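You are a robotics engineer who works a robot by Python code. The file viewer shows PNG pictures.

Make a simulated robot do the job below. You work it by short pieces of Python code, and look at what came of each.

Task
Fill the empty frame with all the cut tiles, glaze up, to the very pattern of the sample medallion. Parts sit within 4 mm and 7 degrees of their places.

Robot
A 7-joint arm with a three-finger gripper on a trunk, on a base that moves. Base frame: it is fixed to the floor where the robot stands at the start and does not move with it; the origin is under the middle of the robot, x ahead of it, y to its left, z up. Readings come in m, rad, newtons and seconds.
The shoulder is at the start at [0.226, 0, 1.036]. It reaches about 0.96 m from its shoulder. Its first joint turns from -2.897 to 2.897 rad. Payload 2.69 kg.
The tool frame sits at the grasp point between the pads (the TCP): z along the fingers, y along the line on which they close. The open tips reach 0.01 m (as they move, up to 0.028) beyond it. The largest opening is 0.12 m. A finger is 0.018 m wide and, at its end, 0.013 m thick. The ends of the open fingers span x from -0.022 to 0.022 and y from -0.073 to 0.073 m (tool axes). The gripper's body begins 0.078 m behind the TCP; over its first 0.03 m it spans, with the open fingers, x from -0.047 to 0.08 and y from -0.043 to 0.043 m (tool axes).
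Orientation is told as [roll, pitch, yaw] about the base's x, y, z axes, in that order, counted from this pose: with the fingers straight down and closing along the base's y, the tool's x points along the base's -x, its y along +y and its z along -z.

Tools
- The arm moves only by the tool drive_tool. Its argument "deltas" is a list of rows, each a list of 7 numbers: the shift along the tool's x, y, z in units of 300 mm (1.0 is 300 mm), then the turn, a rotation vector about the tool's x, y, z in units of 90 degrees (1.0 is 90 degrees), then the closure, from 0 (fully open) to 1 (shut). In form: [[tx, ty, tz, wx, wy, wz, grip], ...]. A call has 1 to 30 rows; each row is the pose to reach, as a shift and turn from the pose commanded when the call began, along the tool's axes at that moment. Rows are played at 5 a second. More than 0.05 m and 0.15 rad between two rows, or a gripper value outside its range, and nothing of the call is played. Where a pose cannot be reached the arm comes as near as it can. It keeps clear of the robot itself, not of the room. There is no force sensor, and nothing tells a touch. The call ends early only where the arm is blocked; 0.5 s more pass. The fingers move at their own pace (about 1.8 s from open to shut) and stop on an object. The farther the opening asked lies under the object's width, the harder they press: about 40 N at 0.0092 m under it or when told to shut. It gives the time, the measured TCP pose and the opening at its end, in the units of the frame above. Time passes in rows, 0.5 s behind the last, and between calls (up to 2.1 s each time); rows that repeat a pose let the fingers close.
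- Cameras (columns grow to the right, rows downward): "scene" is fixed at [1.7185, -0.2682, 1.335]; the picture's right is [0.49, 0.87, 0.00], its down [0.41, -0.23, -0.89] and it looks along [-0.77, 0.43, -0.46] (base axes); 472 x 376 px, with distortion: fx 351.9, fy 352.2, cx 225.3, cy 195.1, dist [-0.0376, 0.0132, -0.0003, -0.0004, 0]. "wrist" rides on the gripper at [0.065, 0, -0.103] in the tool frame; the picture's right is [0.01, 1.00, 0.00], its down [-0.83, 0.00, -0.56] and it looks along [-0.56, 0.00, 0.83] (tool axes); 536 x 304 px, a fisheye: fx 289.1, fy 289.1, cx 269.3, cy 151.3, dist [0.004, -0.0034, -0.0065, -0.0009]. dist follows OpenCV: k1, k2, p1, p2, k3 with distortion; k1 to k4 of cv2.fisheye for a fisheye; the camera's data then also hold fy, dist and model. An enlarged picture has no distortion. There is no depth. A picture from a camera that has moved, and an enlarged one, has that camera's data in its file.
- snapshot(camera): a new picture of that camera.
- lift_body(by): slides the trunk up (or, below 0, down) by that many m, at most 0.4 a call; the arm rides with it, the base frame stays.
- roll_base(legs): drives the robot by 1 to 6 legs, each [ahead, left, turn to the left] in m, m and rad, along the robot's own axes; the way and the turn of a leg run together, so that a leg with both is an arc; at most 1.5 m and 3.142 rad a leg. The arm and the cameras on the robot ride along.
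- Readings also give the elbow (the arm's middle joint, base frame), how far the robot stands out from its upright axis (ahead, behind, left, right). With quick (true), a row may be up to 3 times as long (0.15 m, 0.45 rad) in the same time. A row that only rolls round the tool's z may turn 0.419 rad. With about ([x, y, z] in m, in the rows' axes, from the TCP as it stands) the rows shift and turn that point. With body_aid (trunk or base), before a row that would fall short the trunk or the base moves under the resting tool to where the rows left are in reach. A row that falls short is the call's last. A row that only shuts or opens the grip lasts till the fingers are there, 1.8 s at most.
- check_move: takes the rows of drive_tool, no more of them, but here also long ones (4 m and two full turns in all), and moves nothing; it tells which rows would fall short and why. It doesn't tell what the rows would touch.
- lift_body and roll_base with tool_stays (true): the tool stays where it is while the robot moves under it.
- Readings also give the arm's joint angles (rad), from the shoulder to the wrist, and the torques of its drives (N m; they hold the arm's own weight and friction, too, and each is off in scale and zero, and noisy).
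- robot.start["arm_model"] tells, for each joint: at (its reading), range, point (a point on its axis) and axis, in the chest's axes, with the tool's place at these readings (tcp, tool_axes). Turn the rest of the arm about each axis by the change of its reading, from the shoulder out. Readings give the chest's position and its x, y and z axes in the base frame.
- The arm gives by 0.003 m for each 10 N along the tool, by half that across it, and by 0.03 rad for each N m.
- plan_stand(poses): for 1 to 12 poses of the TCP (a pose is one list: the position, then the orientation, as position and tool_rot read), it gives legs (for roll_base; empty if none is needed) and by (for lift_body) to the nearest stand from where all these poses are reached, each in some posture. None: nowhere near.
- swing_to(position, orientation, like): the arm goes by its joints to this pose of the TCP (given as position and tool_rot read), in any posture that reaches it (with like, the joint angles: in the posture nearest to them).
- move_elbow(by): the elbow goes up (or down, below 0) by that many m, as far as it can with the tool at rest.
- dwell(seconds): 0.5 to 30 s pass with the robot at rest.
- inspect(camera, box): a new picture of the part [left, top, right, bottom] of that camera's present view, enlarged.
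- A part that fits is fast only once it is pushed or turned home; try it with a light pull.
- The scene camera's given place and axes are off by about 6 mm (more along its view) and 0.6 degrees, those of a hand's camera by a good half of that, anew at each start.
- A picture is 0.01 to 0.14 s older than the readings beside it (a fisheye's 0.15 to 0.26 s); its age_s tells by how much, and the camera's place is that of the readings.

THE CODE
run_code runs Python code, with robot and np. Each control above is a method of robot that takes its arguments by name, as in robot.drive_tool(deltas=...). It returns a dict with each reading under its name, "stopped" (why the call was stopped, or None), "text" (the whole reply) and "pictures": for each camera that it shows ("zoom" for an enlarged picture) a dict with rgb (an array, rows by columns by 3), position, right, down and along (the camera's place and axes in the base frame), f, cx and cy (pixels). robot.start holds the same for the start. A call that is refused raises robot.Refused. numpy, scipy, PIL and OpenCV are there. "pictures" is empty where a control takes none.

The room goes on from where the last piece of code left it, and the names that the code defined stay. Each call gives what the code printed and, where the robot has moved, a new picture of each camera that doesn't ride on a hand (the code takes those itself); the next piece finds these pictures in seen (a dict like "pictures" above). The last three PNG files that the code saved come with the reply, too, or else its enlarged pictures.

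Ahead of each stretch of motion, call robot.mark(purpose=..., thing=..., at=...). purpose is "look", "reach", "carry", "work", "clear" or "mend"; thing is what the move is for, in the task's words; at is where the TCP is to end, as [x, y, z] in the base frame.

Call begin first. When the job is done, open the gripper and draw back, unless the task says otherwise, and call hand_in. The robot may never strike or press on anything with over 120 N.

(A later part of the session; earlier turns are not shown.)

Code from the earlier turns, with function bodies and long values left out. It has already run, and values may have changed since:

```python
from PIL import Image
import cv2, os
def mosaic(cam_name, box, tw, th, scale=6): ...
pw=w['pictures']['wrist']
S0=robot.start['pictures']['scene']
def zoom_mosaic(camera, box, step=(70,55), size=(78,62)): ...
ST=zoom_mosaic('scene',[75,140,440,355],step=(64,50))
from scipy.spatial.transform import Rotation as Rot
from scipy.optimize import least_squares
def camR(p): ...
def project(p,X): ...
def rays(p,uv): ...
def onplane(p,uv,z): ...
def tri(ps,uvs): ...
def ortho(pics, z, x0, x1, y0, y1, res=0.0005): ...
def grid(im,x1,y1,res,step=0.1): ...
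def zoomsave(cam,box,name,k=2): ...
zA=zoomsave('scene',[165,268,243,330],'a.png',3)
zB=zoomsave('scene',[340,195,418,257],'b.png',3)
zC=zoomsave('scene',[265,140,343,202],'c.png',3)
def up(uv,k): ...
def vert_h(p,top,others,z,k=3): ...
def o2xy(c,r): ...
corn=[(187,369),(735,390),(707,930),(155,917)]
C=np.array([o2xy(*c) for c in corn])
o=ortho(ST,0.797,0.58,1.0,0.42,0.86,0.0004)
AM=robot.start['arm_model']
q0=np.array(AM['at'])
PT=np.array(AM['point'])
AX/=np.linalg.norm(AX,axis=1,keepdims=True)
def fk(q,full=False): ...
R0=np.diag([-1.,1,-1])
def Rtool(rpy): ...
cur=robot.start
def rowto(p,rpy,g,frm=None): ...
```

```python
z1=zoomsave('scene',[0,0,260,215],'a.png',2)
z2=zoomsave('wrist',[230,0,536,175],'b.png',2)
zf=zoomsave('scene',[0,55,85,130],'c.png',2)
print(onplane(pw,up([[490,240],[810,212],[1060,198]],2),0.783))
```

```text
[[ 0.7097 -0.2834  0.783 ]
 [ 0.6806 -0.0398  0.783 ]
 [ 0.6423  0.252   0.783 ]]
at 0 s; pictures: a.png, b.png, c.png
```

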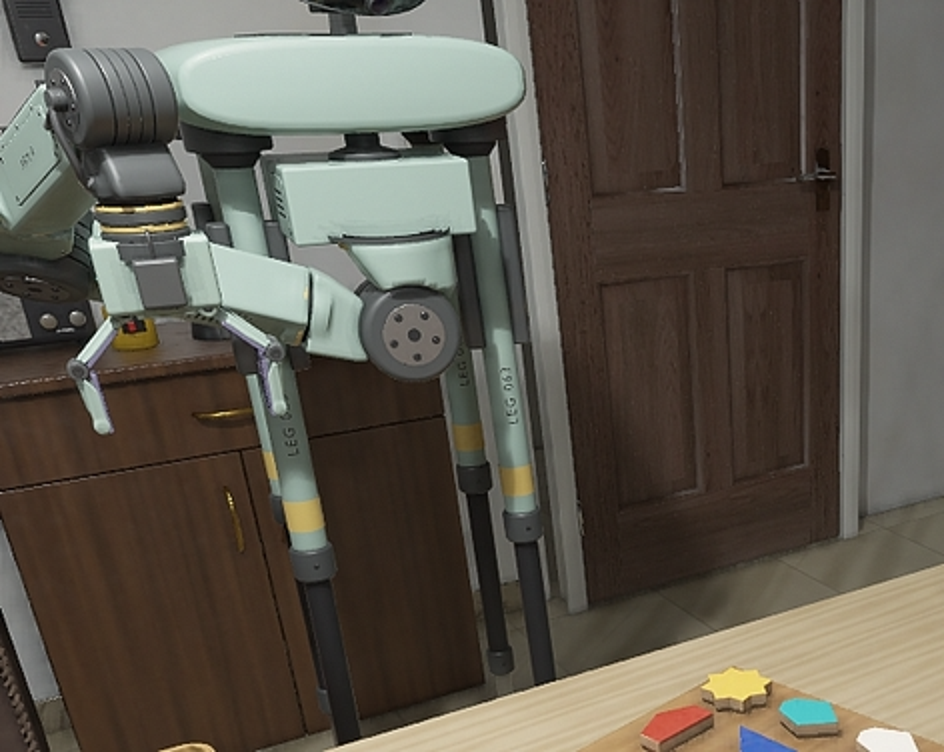

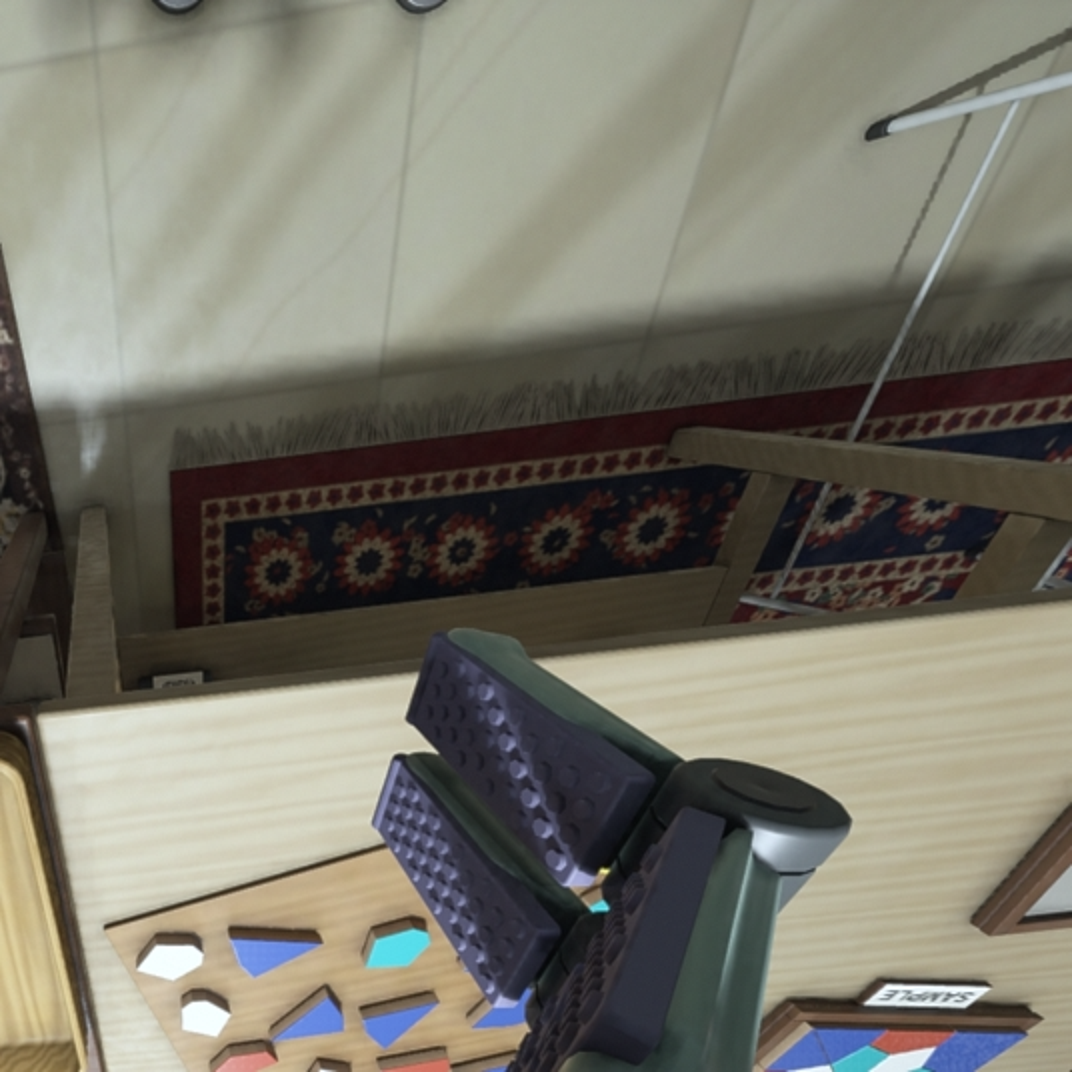

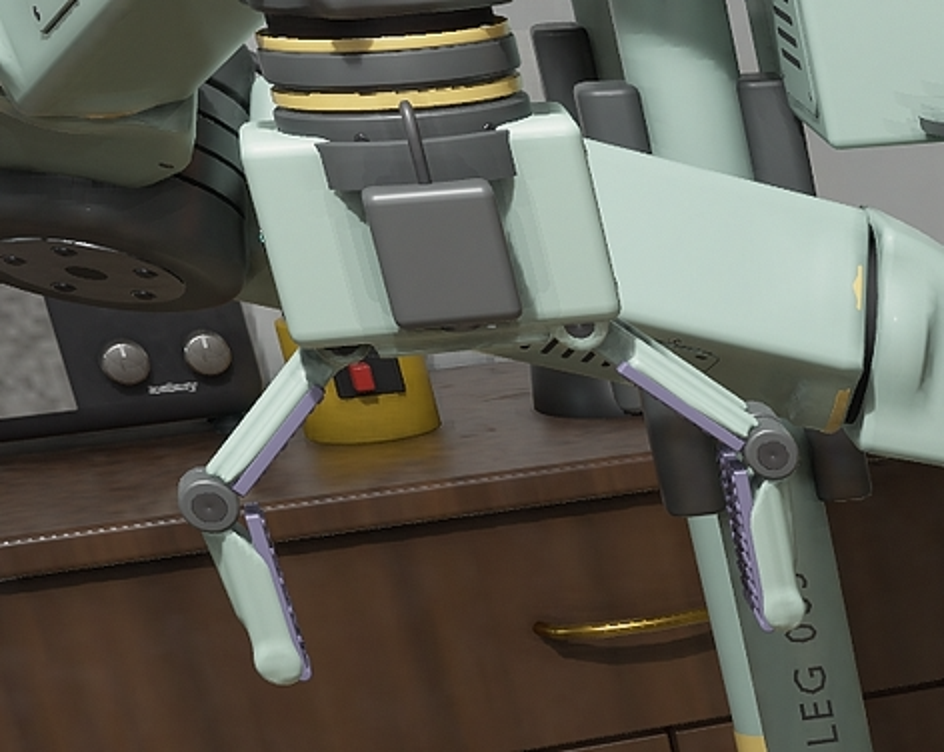

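```python
print('feet',onplane(z2,up([[178,0],[420,0]],2),0.02))
from scipy import ndimage as ndi
def rot2(a): c,s=np.cos(a),np.sin(a); return np.array([[c,-s],[s,c]])
def pol(r,d): return np.array([r*np.cos(np.radians(d)),r*np.sin(np.radians(d))])
def inset(P,d):
    P=np.asarray(P); E=np.roll(P,-1,0)-P; E/=np.linalg.norm(E,axis=1,keepdims=True); N=np.stack([E[:,1],-E[:,0]],1) # outward for CCW
    Np=np.roll(N,1,0)
    return P-d*(N+Np)/(1+(N*Np).sum(1))[:,None]
def centroid(P):
    Q=np.roll(P,-1,0); c=P[:,0]*Q[:,1]-Q[:,0]*P[:,1]; return ((P+Q)*c[:,None]).sum(0)/(3*c.sum())
def cells(H,R1,R2,R3,Ri):
    T=pol(R3,22.5)
    d={'star':np.array([pol(R1 if i%2==0 else Ri,22.5*i) for i in range(16)]),
       'petal':np.array([pol(Ri,22.5),pol(R1,0),pol(R2,0),T,pol(R2,45),pol(R1,45)]),
       'red':np.array([[R2,0],[T[0],-T[1]],[H,-T[1]],[H,T[1]],T]),
       'blueA':np.array([[H,T[1]],[H,H],pol(R2,45),T])}
    d['blueB']=(d['blueA']*[1,-1])[::-1]
    return d
GP=np.array([0.110,0.035,0.070,0.0915,0.0268]); GI=0.0004
def shapes(GP,gi):
    c=cells(*GP); return {k:inset(v,gi)-centroid(v) for k,v in c.items()},{k:centroid(v) for k,v in c.items()}
SH,CEN=shapes(GP,GI)
# slots: (kind,colour,angle of pattern rotation)
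SLOTS=[('star','yellow',0.)]
for k in range(4):
    a=k*np.pi/2
    SLOTS+=[('petal','teal',a),('petal','white',a+np.pi/4),('red','red',a),('blueA','blue',a),('blueB','blue',a)]
def slot_pose(s,F,CEN_=None):
    c=(CEN_ or CEN)[s[0]]; return np.array([*(F[:2]+rot2(F[2]+s[2])@c),F[2]+s[2]])
def poly(kind,pose,SH_=None): return (SH_ or SH)[kind]@rot2(pose[2]).T+pose[:2]
def feat(rgb,col):
    r,g,b=[rgb[...,i].astype(np.float32) for i in range(3)]; s=(r+g+b)/3+12
    if col=='blue': return (b-0.5*r-0.5*g)/s
    if col=='teal': return (0.7*g+0.3*b-r)/s
    if col=='red': return (r-1.0*g)/s
    if col=='yellow': return (g-b)/s
    if col=='white': return b/255.
# initial poses from the top view
res=0.0005; o=ortho(ST,0.805,0.75,1.4,-0.25,0.4,res)
seeds=[('blue',670,330),('red',880,290),('teal',930,430),('white',765,530),('red',605,575),('blue',450,540),('blue',215,520),('red',965,590),('teal',270,700),('blue',480,780),('blue',690,735),('blue',840,740),('white',1055,750),('white',335,870),('blue',545,950),('teal',740,955),('blue',965,940),('white',1130,920),('teal',405,1030),('red',630,1115),('yellow',470,1190)]
TILES=[]
def polydist(P,Q):
    # distance of points Q to polygon P boundary
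    A=P; B=np.roll(P,-1,0); E=B-A
    t=np.clip(((Q[:,None]-A)*E).sum(2)/(E*E).sum(1),0,1)
    return np.linalg.norm(Q[:,None]-(A+t[...,None]*E),axis=2).min(1)
for col,c,r in seeds:
    f=cv2.GaussianBlur(feat(o,col),(0,0),1); v=f[r,c]
    th={'blue':0.25,'teal':0.2,'red':0.58,'yellow':0.48,'white':0.72}[col]
    lab,_=ndi.label(ndi.binary_opening(f>th,iterations=2)); m=lab==lab[r,c]
    cn=max(cv2.findContours(m.astype(np.uint8),0,1)[0],key=len)[:,0].astype(float)
    Q=np.stack([1.4-cn[:,1]*res,0.4-cn[:,0]*res],1); rr,cc=np.nonzero(m); c0=np.array([1.4-rr.mean()*res,0.4-cc.mean()*res])
    kinds={'blue':['blueA','blueB'],'red':['red'],'yellow':['star']}.get(col,['petal'])
    best=sorted((np.sqrt(np.mean(polydist(poly(k,np.array([*c0,a])),Q[::3])**2)),k,a) for k in kinds for a in np.radians(np.arange(-180,180,2)))
    alt=[b for b in best if b[1]!=best[0][1]]
    TILES.append(dict(id=len(TILES),col=col,kind=best[0][1],pose=np.array([*c0,best[0][2]])))
    print(len(TILES)-1,col,best[0][1],c0,round(np.degrees(best[0][2])),'rms %.2f'%(best[0][0]*1e3),'alt %.2f'%(alt[0][0]*1e3) if alt else '',m.sum()*res*res*1e6)
```

```text
feet [[ 0.1429 -0.1453  0.02  ]
 [ 0.1418  0.1477  0.02  ]]
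0 blue blueB [1.2346 0.0649] -40 rms 0.96 alt 3.09 2220.25
1 red red [ 1.2536 -0.0328] -144 rms 1.53  1990.0
2 teal petal [ 1.1858 -0.0643] 92 rms 1.00  1904.5000000000002
3 white petal [1.1356 0.017 ] -170 rms 1.19  1874.5
4 red red [1.1138 0.0995] -160 rms 0.94  2090.5
5 blue blueB [1.1297 0.1768] -156 rms 0.88 alt 3.00 2232.2500000000005
6 blue blueA [1.1412 0.2936] 22 rms 0.71 alt 2.89 2270.0
7 red red [ 1.1029 -0.082 ] 38 rms 1.40  2005.7500000000002
8 teal petal [1.05   0.2646] -174 rms 0.90  2040.9999999999998
9 blue blueA [1.0062 0.161 ] 118 rms 0.91 alt 3.25 2241.7500000000005
10 blue blueB [1.0312 0.0552] -158 rms 0.92 alt 3.04 2219.5
11 blue blueB [ 1.0284 -0.0208] 14 rms 1.02 alt 3.03 2200.7500000000005
12 white petal [ 1.0216 -0.1292] 6 rms 1.30  1853.0
13 white petal [0.9645 0.231 ] 0 rms 0.92  1926.5
14 blue blueA [0.9259 0.1283] 110 rms 0.78 alt 3.33 2289.75
15 teal petal [0.922  0.0309] -66 rms 0.84  1931.5
16 blue blueA [ 0.929  -0.0824] 40 rms 0.92 alt 2.92 2230.75
17 white petal [ 0.9388 -0.1652] -90 rms 1.18  1875.2500000000002
18 teal petal [0.8834 0.1976] 2 rms 0.83  1964.2500000000002
19 red red [0.8427 0.0846] 22 rms 0.70  2198.25
20 yellow star [0.8039 0.1669] -152 rms 5.05  2213.75
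at 0 s; pictures: none, as the robot has not moved
```

```python
for t in TILES:
    if t['kind']=='star':
        f=cv2.GaussianBlur(feat(o,'yellow'),(0,0),1); print(f[1190,470],f[1100,470],f[1270,520])
def edge_pts(p,P3,col,rng,step=0.002,trim=0.003,mincon=None,minsc=0):
    """P3: Nx3 CCW polygon (seen from above). Returns list of (edge index, uv)"""
    F=p.setdefault('_f',{})
    if col not in F: F[col]=cv2.GaussianBlur(feat(p['rgb'],col),(0,0),0.8)
    f=F[col]; h,w=f.shape; out=[]
    nz=np.cross(P3[1]-P3[0],P3[2]-P3[1]); c=P3.mean(0)
    nz=sum(np.cross(P3[i]-c,P3[(i+1)%len(P3)]-c) for i in range(len(P3))); nz/=np.linalg.norm(nz)
    mincon=mincon or {'blue':0.2,'teal':0.2,'red':0.12,'yellow':0.12,'white':0.12}[col]
    lo={'blue':0.25,'teal':0.3,'red':0.55,'yellow':0.5,'white':0.55}[col]
    s=np.arange(-rng-0.001,rng+0.001,0.00005); k=20
    for i in range(len(P3)):
        a,b=P3[i],P3[(i+1)%len(P3)]; L=np.linalg.norm(b-a); e=(b-a)/L; n=np.cross(e,nz)
        ts=np.linspace(trim,L-trim,max(2,int((L-2*trim)/step)+1))
        X=a+ts[:,None,None]*e+s[None,:,None]*n
        uv=project(p,X)
        ok=(uv[...,0].min(1)>2)&(uv[...,0].max(1)<w-3)&(uv[...,1].min(1)>2)&(uv[...,1].max(1)<h-3)
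        if not ok.any(): continue
        pr=cv2.remap(f,uv[...,0].astype(np.float32),uv[...,1].astype(np.float32),cv2.INTER_LINEAR)
        for j in np.nonzero(ok)[0]:
            v=pr[j]; vin=np.median(v[:k])
            if vin<lo: continue
            idx=np.nonzero(v[k:]<vin-mincon)[0]
            if len(idx)==0: continue
            i0=idx[0]+k; vout=v[i0:i0+16].min(); mid=max(0.5*(vin+vout),vin-0.45)
            idx=np.nonzero(v[max(i0-12,0):]<mid)[0]; i1=idx[0]+max(i0-12,0)
            if i1>=len(s)-k//2: continue
            out.append((i,*uv[j,i1]))
    return np.array(out).reshape(-1,3)
def P3of(kind,pose,z): P=poly(kind,pose); return np.c_[P,np.full(len(P),z)]
def edge_res(P,ei,Q):
    A=P[ei]; E=np.roll(P,-1,0)[ei]-A; E=E/np.linalg.norm(E,axis=1,keepdims=True)
    return (Q[:,0]-A[:,0])*E[:,1]-(Q[:,1]-A[:,1])*E[:,0]   # + outward
def edge_nrm(P,ei):
    E=(np.roll(P,-1,0)-P)[ei]; E=E/np.linalg.norm(E,axis=1,keepdims=True); return np.stack([E[:,1],-E[:,0]],1)
def collect(pics,kind,col,pose,z,rng,**kw):
    E=[];D=[]
    for p in pics:
        e=edge_pts(p,P3of(kind,pose,z),col,rng,**kw)
        if len(e): E.append(e[:,0].astype(int)); D.append(rays(p,e[:,1:]))
    return (np.concatenate(E),np.concatenate(D)) if E else (np.zeros(0,int),np.zeros((0,3)))
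def hit(C,D,z): return (C+D*((z-C[2])/D[:,2])[:,None])[:,:2]
def fit_pose(C,E,D,kind,pose,z):
    Q=hit(C,D,z)
    r=least_squares(lambda x:edge_res(poly(kind,x),E,Q),pose,loss='soft_l1',f_scale=0.0003,x_scale=[1,1,30])
    return r.x,r.fun
C0=S0['position']
TILES[20]['pose']=np.array([1.4-1192*res,0.4-471*res,np.radians(21)])
for t in TILES:
    for rng in (0.004,0.002):
        E,D=collect(ST,t['kind'],t['col'],t['pose'],0.805,rng)
        t['pose'],f=fit_pose(C0,E,D,t['kind'],t['pose'],0.805)
    t['E'],t['D']=E,D
    print(t['id'],t['col'],t['pose'],len(E),'mean %.2f sd %.2f'%(f.mean()*1e3,f.std()*1e3))
FS=np.array([1.1395,0.5715,np.radians(-2.5)])
SAMP=[]
for s in SLOTS:
    pose=slot_pose(s,FS)
    for rng in (0.004,0.002):
        E,D=collect(ST,s[0],s[1],pose,0.805,rng)
        pose,f=fit_pose(C0,E,D,s[0],pose,0.805)
    SAMP.append((s,E,D)); print(s,pose-slot_pose(s,FS),len(E),'mean %.2f sd %.2f'%(f.mean()*1e3,f.std()*1e3))
```

```text
0.49632117 0.25673163 0.16173463
0 blue [ 1.2345  0.0649 -0.6977] 125 mean -0.65 sd 0.54
1 red [ 1.253  -0.0318 -2.5099] 173 mean -0.62 sd 0.84
2 teal [ 1.1857 -0.064   1.6264] 105 mean -0.78 sd 0.50
3 white [ 1.1361  0.0176 -2.9652] 100 mean -0.76 sd 0.48
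4 red [ 1.114   0.0991 -2.7994] 122 mean -0.36 sd 0.30
5 blue [ 1.1301  0.1761 -2.711 ] 219 mean -0.52 sd 0.49
6 blue [1.141  0.294  0.3928] 113 mean -0.63 sd 0.36
7 red [ 1.1037 -0.083   0.6721] 77 mean -0.48 sd 0.29
8 teal [ 1.0506  0.2657 -3.0129] 107 mean -0.74 sd 0.55
9 blue [1.0066 0.1611 2.05  ] 98 mean -0.76 sd 0.41
10 blue [ 1.0301  0.0552 -2.7676] 229 mean -0.49 sd 0.51
11 blue [ 1.0294 -0.0211  0.221 ] 152 mean -0.77 sd 0.52
12 white [ 1.0209 -0.1301  0.1209] 96 mean -0.64 sd 0.67
13 white [0.9641 0.2308 0.0038] 72 mean -0.74 sd 0.41
14 blue [0.9259 0.1288 1.9141] 169 mean -0.67 sd 0.45
15 teal [ 0.9218  0.0311 -1.1499] 72 mean -0.96 sd 0.30
16 blue [ 0.9286 -0.0825  0.7061] 160 mean -0.68 sd 0.35
17 white [ 0.9391 -0.1656 -1.5634] 120 mean -0.88 sd 0.51
18 teal [0.8844 0.1977 0.0377] 94 mean -0.79 sd 0.55
19 red [0.8429 0.0845 0.3936] 84 mean -0.63 sd 0.42
20 yellow [0.8039 0.1651 0.4939] 88 mean 0.02 sd 0.41
('star', 'yellow', 0.0) [ 0.001  -0.0004 -0.0048] 86 mean 0.04 sd 0.32
('petal', 'teal', 0.0) [-0.0007 -0.001   0.0073] 133 mean -0.59 sd 0.39
('petal', 'white', 0.7853981633974483) [-0.0002 -0.0002  0.0124] 169 mean -0.51 sd 0.36
('red', 'red', 0.0) [-0.     -0.0011  0.0017] 154 mean -0.41 sd 0.57
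('blueA', 'blue', 0.0) [-0.0007 -0.0004  0.0121] 78 mean 0.04 sd 0.35
('blueB', 'blue', 0.0) [-0.0001 -0.0014  0.0005] 152 mean -0.33 sd 0.32
('petal', 'teal', 1.5707963267948966) [-0.0002  0.001   0.0274] 149 mean 0.10 sd 1.00
('petal', 'white', 2.356194490192345) [ 0.0007  0.0008 -0.023 ] 115 mean -0.43 sd 0.51
('red', 'red', 1.5707963267948966) [ 0.0005  0.0001 -0.0159] 253 mean -0.32 sd 0.39
('blueA', 'blue', 1.5707963267948966) [ 0.0009  0.0008 -0.0064] 227 mean -0.28 sd 0.48
('blueB', 'blue', 1.5707963267948966) [ 0.0006 -0.0009 -0.011 ] 117 mean 0.01 sd 0.22
('petal', 'teal', 3.141592653589793) [ 0.002   0.     -0.0081] 93 mean -0.55 sd 0.45
('petal', 'white', 3.9269908169872414) [0.0007 0.0003 0.0199] 72 mean -0.63 sd 0.37
('red', 'red', 3.141592653589793) [0.0016 0.0017 0.019 ] 184 mean -0.77 sd 0.50
('blueA', 'blue', 3.141592653589793) [ 0.0026 -0.0004  0.0051] 144 mean 0.00 sd 0.36
('blueB', 'blue', 3.141592653589793) [0.0005 0.0016 0.0077] 172 mean -0.69 sd 0.30
('petal', 'teal', 4.71238898038469) [ 0.0012 -0.0012  0.0098] 72 mean -0.45 sd 0.34
('petal', 'white', 5.497787143782138) [-0.0002 -0.0005 -0.0141] 105 mean -0.40 sd 0.48
('red', 'red', 4.71238898038469) [ 0.0019 -0.0003 -0.017 ] 97 mean -0.50 sd 0.32
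('blueA', 'blue', 4.71238898038469) [-0.0005 -0.0006 -0.0034] 98 mean -0.15 sd 0.56
('blueB', 'blue', 4.71238898038469) [ 0.001   0.0011 -0.0069] 85 mean 0.04 sd 0.33
at 0 s; pictures: none, as the robot has not moved
```

```python
def wrist_set(boxes):
    return [robot.inspect(camera='wrist',box=[float(v) for v in b])['pictures']['zoom'] for b in boxes]
FING_OPEN=wrist_set([[70,90,170,190],[380,80,480,180]])
W_START=wrist_set([[270,190,380,300],[330,190,440,300]])
robot.mark(purpose='reach',thing='cut tiles',at=[0.913,-0.209,1.057])
cur=robot.roll_base(legs=[[0.335,0.04,0.0]])
print(cur['text'])
w=robot.snapshot(camera='wrist'); pw1=w['pictures']['wrist']
print({k:v for k,v in pw1.items() if k!='rgb'}); print({k:v for k,v in FING_OPEN[0].items() if k!='rgb'})
Image.fromarray(pw1['rgb']).resize((1072,608),Image.LANCZOS).save('w0.png')
Image.fromarray(np.hstack([p['rgb'] for p in FING_OPEN])).save('a.png')
```

```text
time: 2.5
position: [0.9136, -0.2096, 1.0566]
tool_rot: [0.0, 0.001, -0.001]
gripper_width: 0.1203
joint angles: [1.576, 1.866, -1.115, 1.806, 1.99, -1.92, 0.375]
joint torques: [0.43, 15.33, 8.68, -2.95, 0.03, 0.05, -0.13]
elbow: [0.5892, -0.301, 1.1535]
trunk travel left (down, up): [-0.613, 0.0]
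robot x, y, heading: [0.3369, 0.0414, -0.0]
stands out: [0.625, 0.306, 0.306, 0.41]
chest position: [0.4615, 0.0386, 1.0362]
chest axes: [[1.0, -0.0015, -0.0003], [0.0015, 1.0, 0.0], [0.0003, 0.0, 1.0]]
{'position': array([ 0.8501, -0.2091,  1.1592]), 'right': array([-0.0029,  1.    , -0.0002]), 'down': array([0.8317, 0.0026, 0.555 ]), 'along': array([ 0.555 ,  0.0013, -0.8318]), 'f': 289.1, 'cx': 269.3, 'cy': 151.3, 'fy': 289.1, 'dist': array([ 0.004 , -0.0034, -0.0065, -0.0009]), 'model': 'fisheye', 'age_s': 0.216}
{'position': array([ 0.513 , -0.2483,  1.1597]), 'right': array([-0.0038,  1.    ,  0.0005]), 'down': array([0.8308, 0.0028, 0.5566]), 'along': array([ 0.5566,  0.0026, -0.8308]), 'f': 1110.8, 'cx': 933.2, 'cy': 321.8, 'age_s': 0.211}
at 2 s; pictures: scene, w0.png, a.png
```

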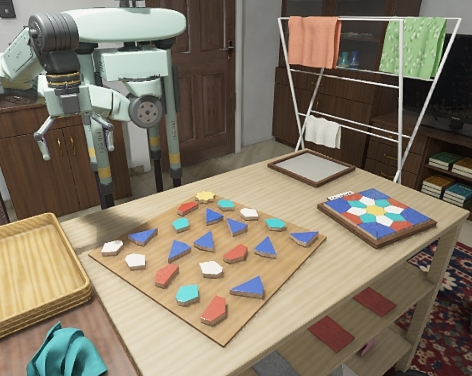

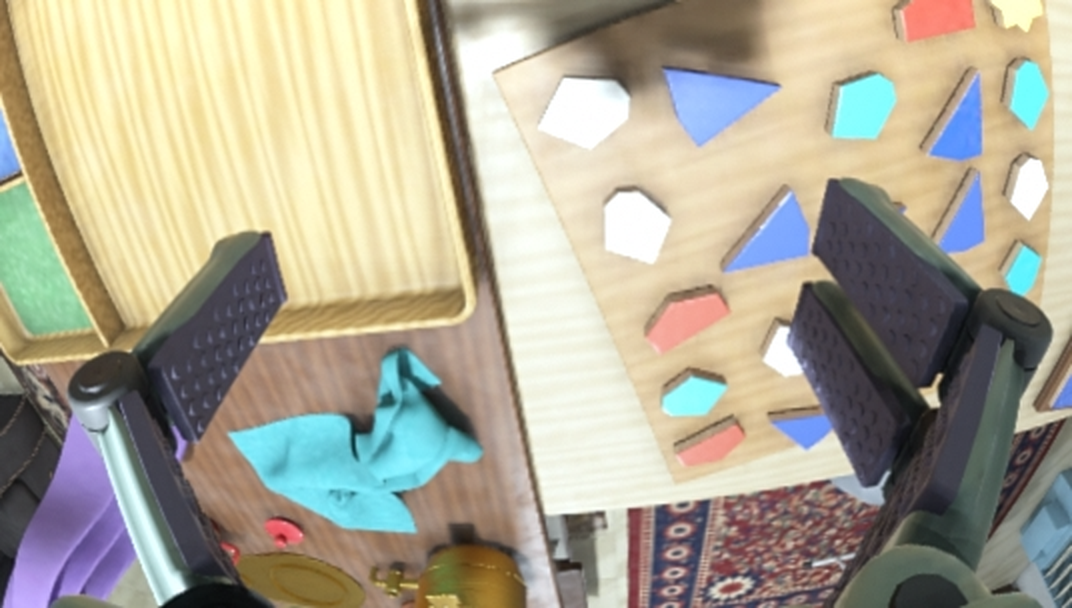

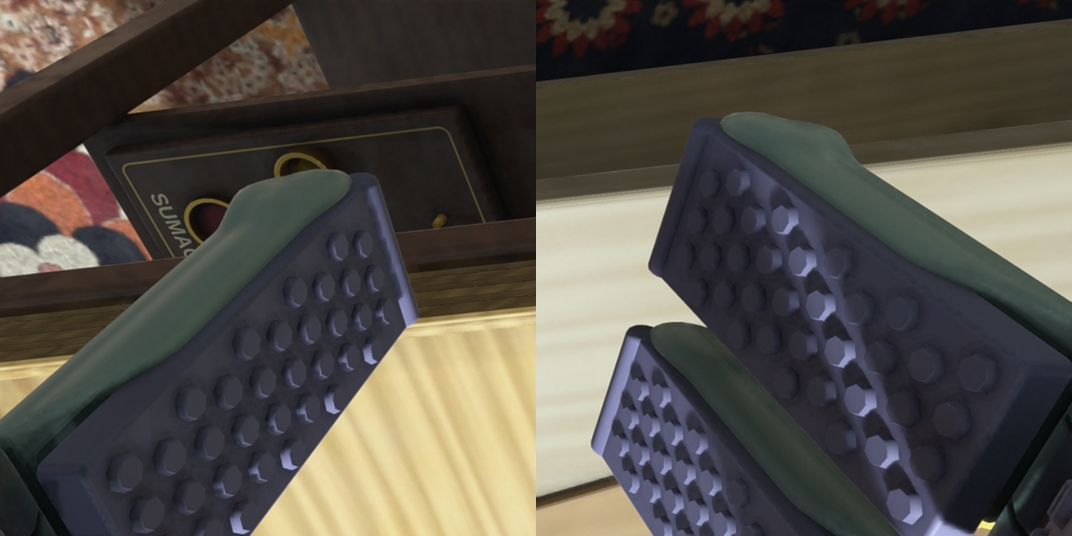

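```python
CAMP=np.array([0.065,0,-0.103])
def tool_of(r): return np.array(r['position']),Rtool(r['tool_rot'])
# nominal wrist camera axes in the tool frame
for r_,p_ in ((robot.start,pw),(cur,pw1)):
    P_,R_=tool_of(r_); print(R_.T@(p_['position']-P_)); print(R_.T@camR(p_))
def zoom_on(p,X,pad=10,minsz=90):
    uv=project(p,X); c=0.5*(uv.min(0)+uv.max(0)); s=max((uv.max(0)-uv.min(0)).max()+2*pad,minsz); s=min(s,304)
    x0=np.clip(c[0]-s/2,0,536-s); y0=np.clip(c[1]-s/2,0,304-s)
    return [x0,y0,x0+s,y0+s]
W1=wrist_set([[260,25,350,115],[290,80,380,170],[310,150,400,240],[320,20,410,110],[345,70,435,160],[400,0,490,90],[440,0,530,90],[440,60,530,150]])
Image.fromarray(np.vstack([np.hstack([p['rgb'] for p in W1[:3]]),np.hstack([p['rgb'] for p in W1[3:6]])])).save('a.png')
print([(p['position'],p['along']) for p in W1[:3]])
```

```text
[ 0.065   0.0003 -0.1026]
[[ 0.0048 -0.8302 -0.5574]
 [ 1.      0.0037  0.0031]
 [-0.0005 -0.5574  0.8302]]
[ 0.0636  0.0004 -0.1025]
[[ 0.0039 -0.8313 -0.5559]
 [ 1.      0.0034  0.0019]
 [ 0.0003 -0.5559  0.8313]]
[(array([ 0.8501, -0.2091,  1.1592]), array([ 0.555 ,  0.0013, -0.8318])), (array([ 0.8501, -0.2091,  1.1592]), array([ 0.555 ,  0.0013, -0.8318])), (array([ 0.8501, -0.2091,  1.1592]), array([ 0.555 ,  0.0013, -0.8318]))]
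at 2 s; pictures: a.png
```

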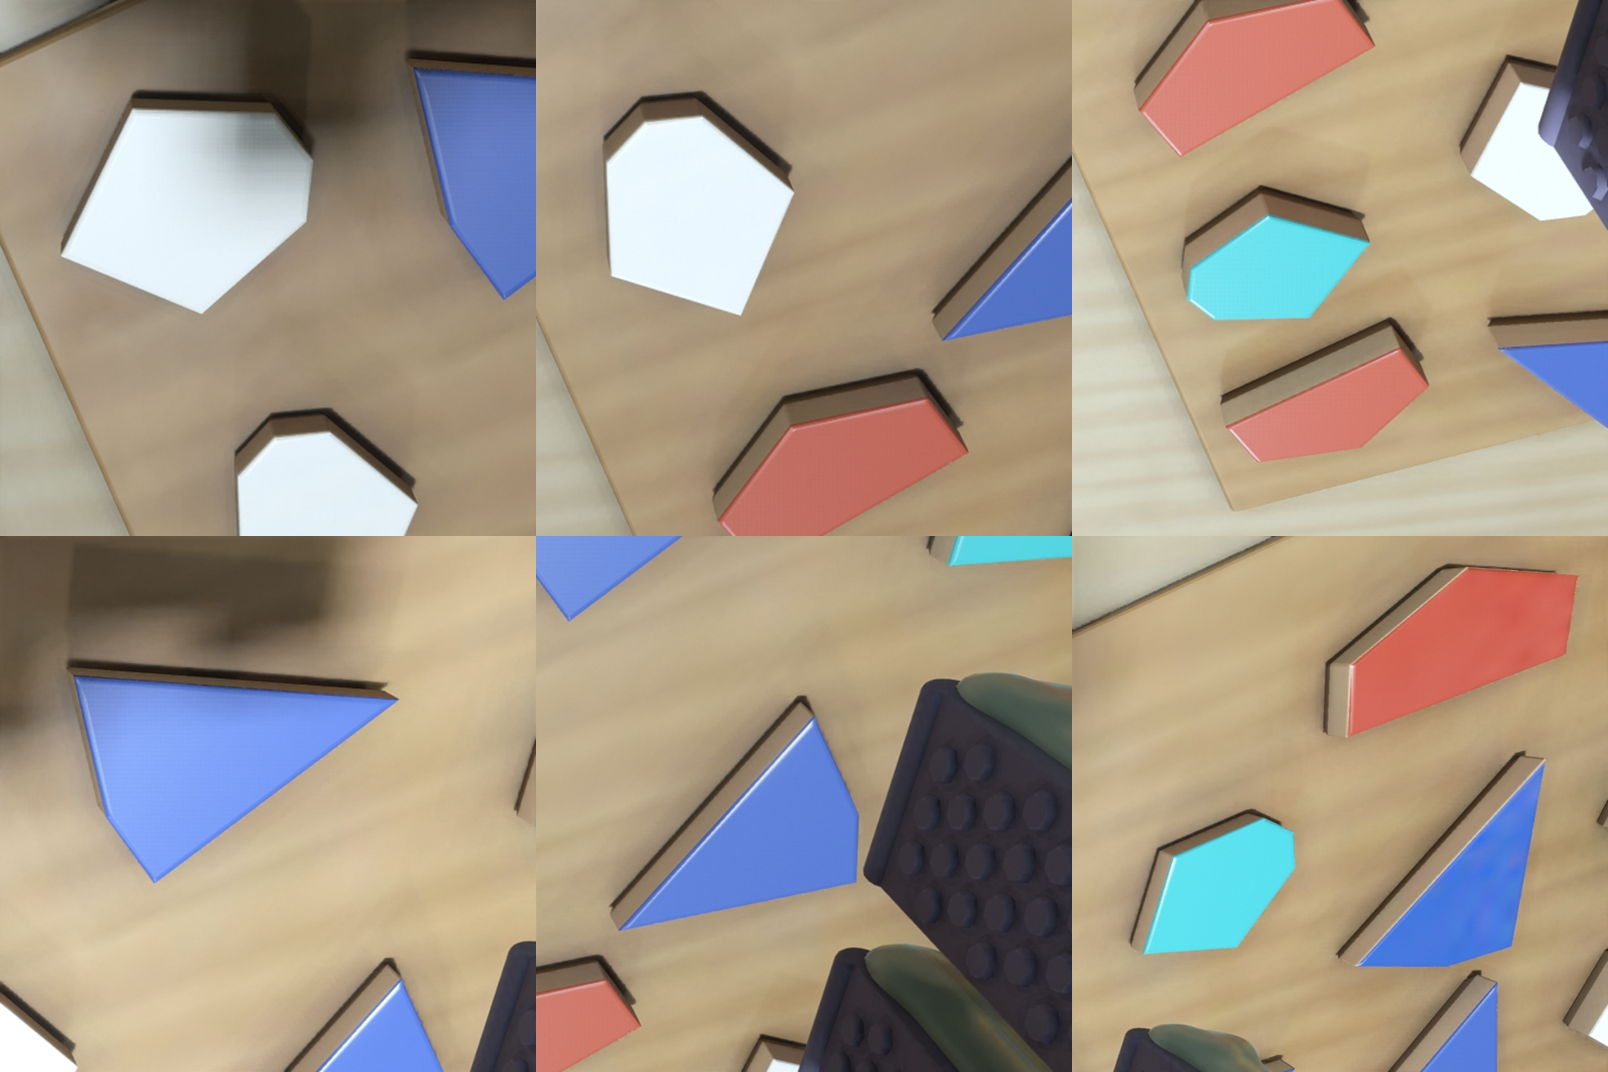

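```python
RC_NOM=np.array([[0.0044,-0.8307,-0.5567],[1,0.0035,0.0025],[0,-0.5567,0.8307]]); u_,s_,v_=np.linalg.svd(RC_NOM); RC_NOM=u_@v_
HE=np.zeros(6); SC=np.zeros(6)
def rv(v): return Rot.from_rotvec(v).as_matrix()
def he_pose(he=None):
    he=HE if he is None else he
    return CAMP+he[:3], rv(he[3:])@RC_NOM
def cam_pose(v,he=None,sc=None,dv=None):
    if v['type']=='scene':
        sc=SC if sc is None else sc
        return S0['position']+sc[:3], rv(sc[3:])@camR(S0)
    dv=v['d'] if dv is None else dv
    P=v['P']+dv[:3]; R=rv(dv[3:])@v['R']; c,rc=he_pose(he)
    return P+R@c, R@rc
def setpose(pics,C,R):
    for p in pics: p['position']=C; p['right'],p['down'],p['along']=R.T
    return pics
S0=dict(S0); ST=[dict(p) for p in ST]
def mkview(pics,P,R,typ='wrist'): return dict(type=typ,pics=pics,P=np.array(P),R=np.array(R),d=np.zeros(6),obs={})
VS=mkview(ST,np.zeros(3),np.eye(3),'scene')
V0=mkview(W_START,*tool_of(robot.start)); V1=mkview(W1,*tool_of(cur))
def observe(v,key,kind,col,pose,z,rngs=(0.004,0.002),**kw):
    C,R=cam_pose(v); setpose(v['pics'],C,R)
    for rng in rngs:
        E,D=collect(v['pics'],kind,col,pose,z,rng,**kw)
        if len(E)<12 or len(set(E))<2: v['obs'].pop(key,None); return None
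        Q=hit(C,D,z); p0=pose.copy()
        r=least_squares(lambda x:np.r_[edge_res(poly(kind,x),E,Q),0.02*(x-p0)*[1,1,0.03]],pose,loss='soft_l1',f_scale=0.0003,x_scale=[1,1,30]); pose=r.x
    f=r.fun[:-3]; ok=np.abs(f-np.median(f))<0.0015
    v['obs'][key]=(kind,E[ok],D[ok]@R)
    return pose,len(E),np.median(f),f[ok].std()
for v in (V1,V0):
    C,R=cam_pose(v); setpose(v['pics'],C,R)
oo=[]
for v in (V1,V0):
    im=ortho(v['pics'],0.805,0.75,1.4,-0.25,0.4,0.001)
    for t in TILES:
        P=poly(t['kind'],t['pose']); cv2.polylines(im,[np.int32(np.c_[(0.4-P[:,1]),(1.4-P[:,0])]*1000)],True,(0,0,0),1)
    oo.append(im)
Image.fromarray(np.hstack(oo)).save('a.png')
```

```text
at 2 s; pictures: a.png
```

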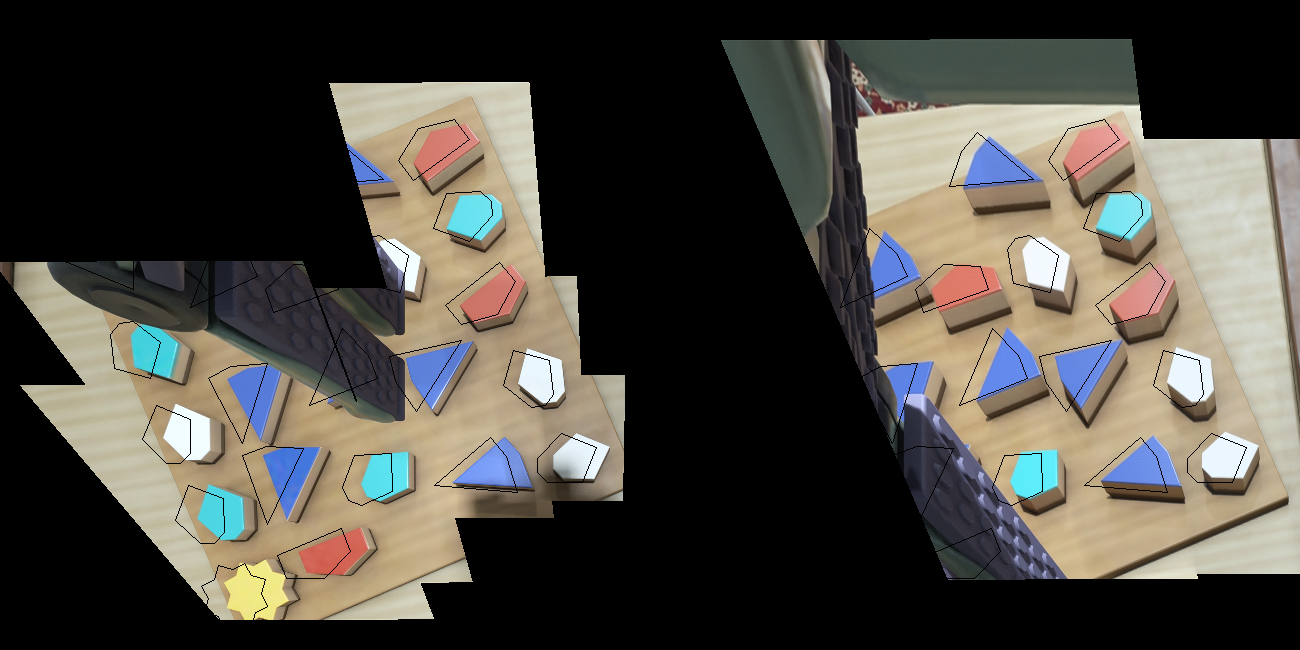

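```python
TH={'blue':0.3,'teal':0.25,'red':0.45,'yellow':0.42,'white':0.75}
def coarse(v,kind,col,pose,z,search=0.028,res=0.001):
    C,R=cam_pose(v); setpose(v['pics'],C,R); m=0.06+search
    im=ortho(v['pics'],z,pose[0]-m,pose[0]+m,pose[1]-m,pose[1]+m,res)
    mask=((feat(im,col)>TH[col])&(im.max(2)>70)).astype(np.float32)
    P=poly(kind,np.array([0,0,pose[2]])); n=int(0.06/res)
    T=np.zeros((2*n+1,2*n+1),np.uint8); cv2.fillPoly(T,[np.int32(np.round(np.c_[n-P[:,1]/res,n-P[:,0]/res]))],1)
    K=T.astype(np.float32)-(cv2.dilate(T,np.ones((7,7),np.uint8))-T)*0.7
    sc=cv2.matchTemplate(mask,K.astype(np.float32),cv2.TM_CCORR); r,c=np.unravel_index(sc.argmax(),sc.shape)
    return np.array([pose[0]+m-(r+n)*res,pose[1]+m-(c+n)*res,pose[2]]),sc.max()/T.sum()
for t in TILES: observe(VS,('t',t['id']),t['kind'],t['col'],t['pose'],0.805,(0.002,))
for i,s in enumerate(SLOTS): observe(VS,('s',i),s[0],s[1],slot_pose(s,FS),0.805,(0.004,0.002))
for v in (V1,V0):
    for t in TILES:
        p,s=coarse(v,t['kind'],t['col'],t['pose']+[0,-0.015,0],0.805,0.015)
        if s>0.8:
            r=observe(v,('t',t['id']),t['kind'],t['col'],p,0.805)
            if r: print(t['id'],round(s,2),r[0]-t['pose'],r[1],'%.2f %.2f'%(r[2]*1e3,r[3]*1e3))
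ZB=0.805; ZS=0.806; EB=np.array([0.0007,0.0007]) # glaze side depth, bevel radius
def edge_bias(N,D,eb):
    dn=(D[:,:2]*N).sum(1); al=np.arctan2(np.abs(dn),-D[:,2])
    return np.where(dn<0,eb[0]*np.tan(al),-eb[1]*(np.cos(al)+np.sin(al)-1)/np.cos(al)),np.cos(al)
def obs_res(C,R,ob,P,z,eb):
    _,E,Dc=ob; D=Dc@R.T; t=(z-C[2])/D[:,2]; Q=(C+D*t[:,None])[:,:2]
    b,ca=edge_bias(edge_nrm(P,E),D,eb)
    return (edge_res(P,E,Q)-b)*ca,t
def bundle(views,verbose=True):
    global HE,SC,GP,GI,ZB,ZS,FS,EB,SH,CEN
    wv=[v for v in views if v['type']=='wrist']
    x0=np.r_[HE,SC,GP,GI,ZB,ZS,FS,EB,np.concatenate([t['pose'] for t in TILES]),np.concatenate([v['d'] for v in wv])]
    def unpack(x): return x[:6],x[6:12],x[12:17],x[17],x[18],x[19],x[20:23],x[23:25],x[25:88].reshape(-1,3),x[88:].reshape(-1,6)
    def fun(x,rep=False):
        he,sc,gp,gi,zb,zs,fs,eb,tp,dv=unpack(x); sh,cen=shapes(gp,gi); out=[]; k=0
        for v in views:
            if v['type']=='wrist': C,R=cam_pose(v,he,sc,dv[k]); k+=1
            else: C,R=cam_pose(v,he,sc)
            rr=[]
            for key,ob in v['obs'].items():
                if key[0]=='t': P=poly(ob[0],tp[key[1]],sh); z=zb
                elif key[0]=='s': P=poly(ob[0],slot_pose(SLOTS[key[1]],fs,cen),sh); z=zs
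                else: continue
                r,t=obs_res(C,R,ob,P,z,eb); rr.append(r)
                w=np.sqrt(min(1,25/len(r)))
                e=r/(0.00008+t*0.00015); e=np.sign(e)*np.sqrt(2*(np.sqrt(1+e*e)-1)); out.append(w*e)
            if rep: print(v['type'],len(v['obs']),'mad %.3f mm'%(1e3*np.median(np.abs(np.concatenate(rr)))),v['d']*1e3)
        out+=[he/np.r_[[0.003]*3,[0.005]*3],sc/np.r_[[0.006]*3,[0.009]*3],(dv/np.r_[[0.0007]*3,[0.002]*3]).ravel(),(eb-0.0007)/0.0005]
        return np.concatenate(out)
    r=least_squares(fun,x0,x_scale='jac',max_nfev=30)
    HE,SC,GP,GI,ZB,ZS,FS,EB,tp,dv=[np.copy(a) if np.ndim(a) else float(a) for a in unpack(r.x)]
    SH,CEN=shapes(GP,GI)
    for t,p in zip(TILES,tp): t['pose']=p
    for v,d in zip(wv,dv): v['d']=d
    sd=np.sqrt(np.diag(np.linalg.pinv(r.jac.T@r.jac)))
    if verbose:
        fun(r.x,True); print('HE',HE*1e3,sd[:6]*1e3); print('SC',SC*1e3); print('GP',GP*1e3,'GI',GI*1e3,sd[12:18]*1e3); print('ZB',ZB,'ZS',ZS,sd[18:20]*1e3,'FS',FS,'EB',EB*1e3)
import time; t0=time.time(); VIEWS=[VS,V0,V1]; bundle(VIEWS); print(time.time()-t0)
```

```text
1 0.83 [-0.0015 -0.013   0.0409] 25 0.02 0.10
2 0.87 [-0.0002 -0.0121 -0.0011] 67 -0.75 0.71
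7 0.87 [ 0.0004 -0.013   0.017 ] 73 -0.02 0.13
8 0.92 [ 0.001  -0.019  -0.0425] 68 -0.72 0.52
9 0.86 [ 0.0045 -0.0168  0.0121] 159 0.00 0.40
11 0.86 [ 0.0007 -0.0123 -0.009 ] 145 -1.05 0.69
12 0.87 [ 0.0044 -0.0113 -0.0165] 110 -0.24 0.24
13 0.88 [ 0.0019 -0.019   0.0004] 150 -0.79 0.53
14 0.88 [ 0.0048 -0.0181  0.0104] 267 -0.35 0.16
15 0.88 [ 0.0036 -0.0184 -0.0059] 135 -0.51 0.59
16 0.89 [ 0.0027 -0.0145  0.0298] 155 -0.73 0.55
18 0.9 [ 0.0011 -0.0202 -0.0196] 118 -0.74 0.65
19 0.88 [ 0.0031 -0.0188 -0.016 ] 168 -1.29 0.51
0 0.89 [-0.0007 -0.0075  0.0088] 124 -0.03 0.30
2 0.89 [-0.     -0.0123 -0.0256] 121 -0.88 0.57
3 0.9 [ 0.0015 -0.0127  0.0064] 144 -1.21 0.42
4 0.87 [ 0.0013 -0.0156 -0.0039] 50 -0.25 0.36
10 0.88 [ 0.0037 -0.0115  0.0162] 69 -0.00 0.21
11 0.88 [ 0.0012 -0.0129  0.0188] 194 -0.92 0.55
12 0.88 [ 0.0037 -0.0121  0.0133] 77 -1.05 0.70
15 0.89 [ 0.0034 -0.015   0.012 ] 64 -0.64 0.74
16 0.87 [ 0.0056 -0.0163  0.0092] 150 -0.07 0.19
17 0.87 [ 0.0038 -0.0118 -0.0225] 72 -1.11 0.54
scene 42 mad 0.132 mm [0. 0. 0. 0. 0. 0.]
wrist 10 mad 0.140 mm [ 0.4427  0.0326 -0.8005  0.6916 -0.4486  0.2601]
wrist 13 mad 0.112 mm [-0.3542 -0.0335  0.8166 -0.9766  0.0097 -0.8636]
HE [-1.7175 -0.0845 -0.3735  1.8212 -3.3313  3.8129] [2.7436 2.7276 2.6886 1.4103 1.3927 2.5604]
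SC [-6.343   0.2334 -0.8954 -9.573  -3.0832 11.9162]
GP [105.7229  34.2559  66.6289  88.4986  26.2626] GI 0.6263401729642842 [0.3103 0.1548 0.1972 0.2605 0.1131 0.0282]
ZB 0.8086472393032335 ZS 0.8093067258609092 [2.9086 2.958 ] FS [ 1.1416  0.5369 -0.0372] EB [0.1694 0.7323]
28.08980894088745
at 2 s; pictures: none, as the robot has not moved
```

```python
print(os.cpu_count())
def reobserve(v):
    for key in list(v['obs']):
        if key[0]=='t': t=TILES[key[1]]; r=observe(v,key,t['kind'],t['col'],t['pose'],ZB,(0.0015,))
        elif key[0]=='s': s=SLOTS[key[1]]; r=observe(v,key,s[0],s[1],slot_pose(s,FS),ZS,(0.0015,))
for v in VIEWS: reobserve(v)
bundle(VIEWS)
for t in TILES: print(t['id'],t['col'],t['kind'],t['pose'])
C,R=cam_pose(VS); setpose(ST,C,R)
o=ortho(ST,ZS-0.008,0.6,1.0,0.42,0.82,0.0004)
Image.fromarray(grid(o,1.0,0.82,0.0004,0.05)).save('o2.png')
o=ortho(ST,ZS,1.0,1.3,0.39,0.69,0.00025)
for s in SLOTS:
    P=poly(s[0],slot_pose(s,FS)); cv2.polylines(o,[np.int32(np.c_[(0.69-P[:,1]),(1.3-P[:,0])]/0.00025*16)],True,(0,255,0),1,cv2.LINE_AA,4)
Image.fromarray(o).save('o3.png')
```

```text
2
scene 42 mad 0.117 mm [0. 0. 0. 0. 0. 0.]
wrist 10 mad 0.117 mm [ 0.3893 -0.1254 -0.2285  0.8848  0.343   0.9603]
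wrist 13 mad 0.141 mm [-0.2951  0.1341  0.2414 -1.0959 -0.7474 -1.8429]
HE [-1.8429  0.175  -0.3215  1.3203 -3.1954  5.5337] [2.7436 2.7276 2.6887 1.4069 1.3917 2.5531]
SC [ -6.759   -0.6207  -0.6464 -10.1863  -3.6598  10.1479]
GP [105.4127  34.3493  66.3241  88.3433  26.3013] GI 0.5796499543849923 [0.3082 0.1574 0.1953 0.2588 0.1137 0.0277]
ZB 0.8086965601213283 ZS 0.8102167405113628 [2.9118 2.9577] FS [ 1.1443  0.5347 -0.039 ] EB [0.2956 1.0638]
0 blue blueB [ 1.2346  0.0485 -0.6962]
1 red red [ 1.2534 -0.0476 -2.4968]
2 teal petal [ 1.1867 -0.0786  1.6008]
3 white petal [ 1.1379  0.0005 -2.9658]
4 red red [ 1.1163  0.0805 -2.8005]
5 blue blueB [ 1.132   0.1564 -2.7007]
6 blue blueA [1.1435 0.2699 0.3964]
7 red red [ 1.106  -0.0975  0.6707]
8 teal petal [ 1.0547  0.2408 -3.0321]
9 blue blueA [1.0117 0.1392 2.0602]
10 blue blueB [ 1.0352  0.037  -2.7537]
11 blue blueB [ 1.0328 -0.0381  0.2371]
12 white petal [ 1.0261 -0.144   0.1008]
13 white petal [0.9716 0.2067 0.012 ]
14 blue blueA [0.9324 0.1068 1.9229]
15 teal petal [ 0.9288  0.0112 -1.1408]
16 blue blueA [ 0.9349 -0.0992  0.7145]
17 white petal [ 0.9447 -0.1807 -1.6041]
18 teal petal [0.8922 0.1733 0.0417]
19 red red [0.8514 0.0627 0.3717]
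20 yellow star [0.8143 0.141  0.5234]
at 2 s; pictures: o2.png, o3.png
```

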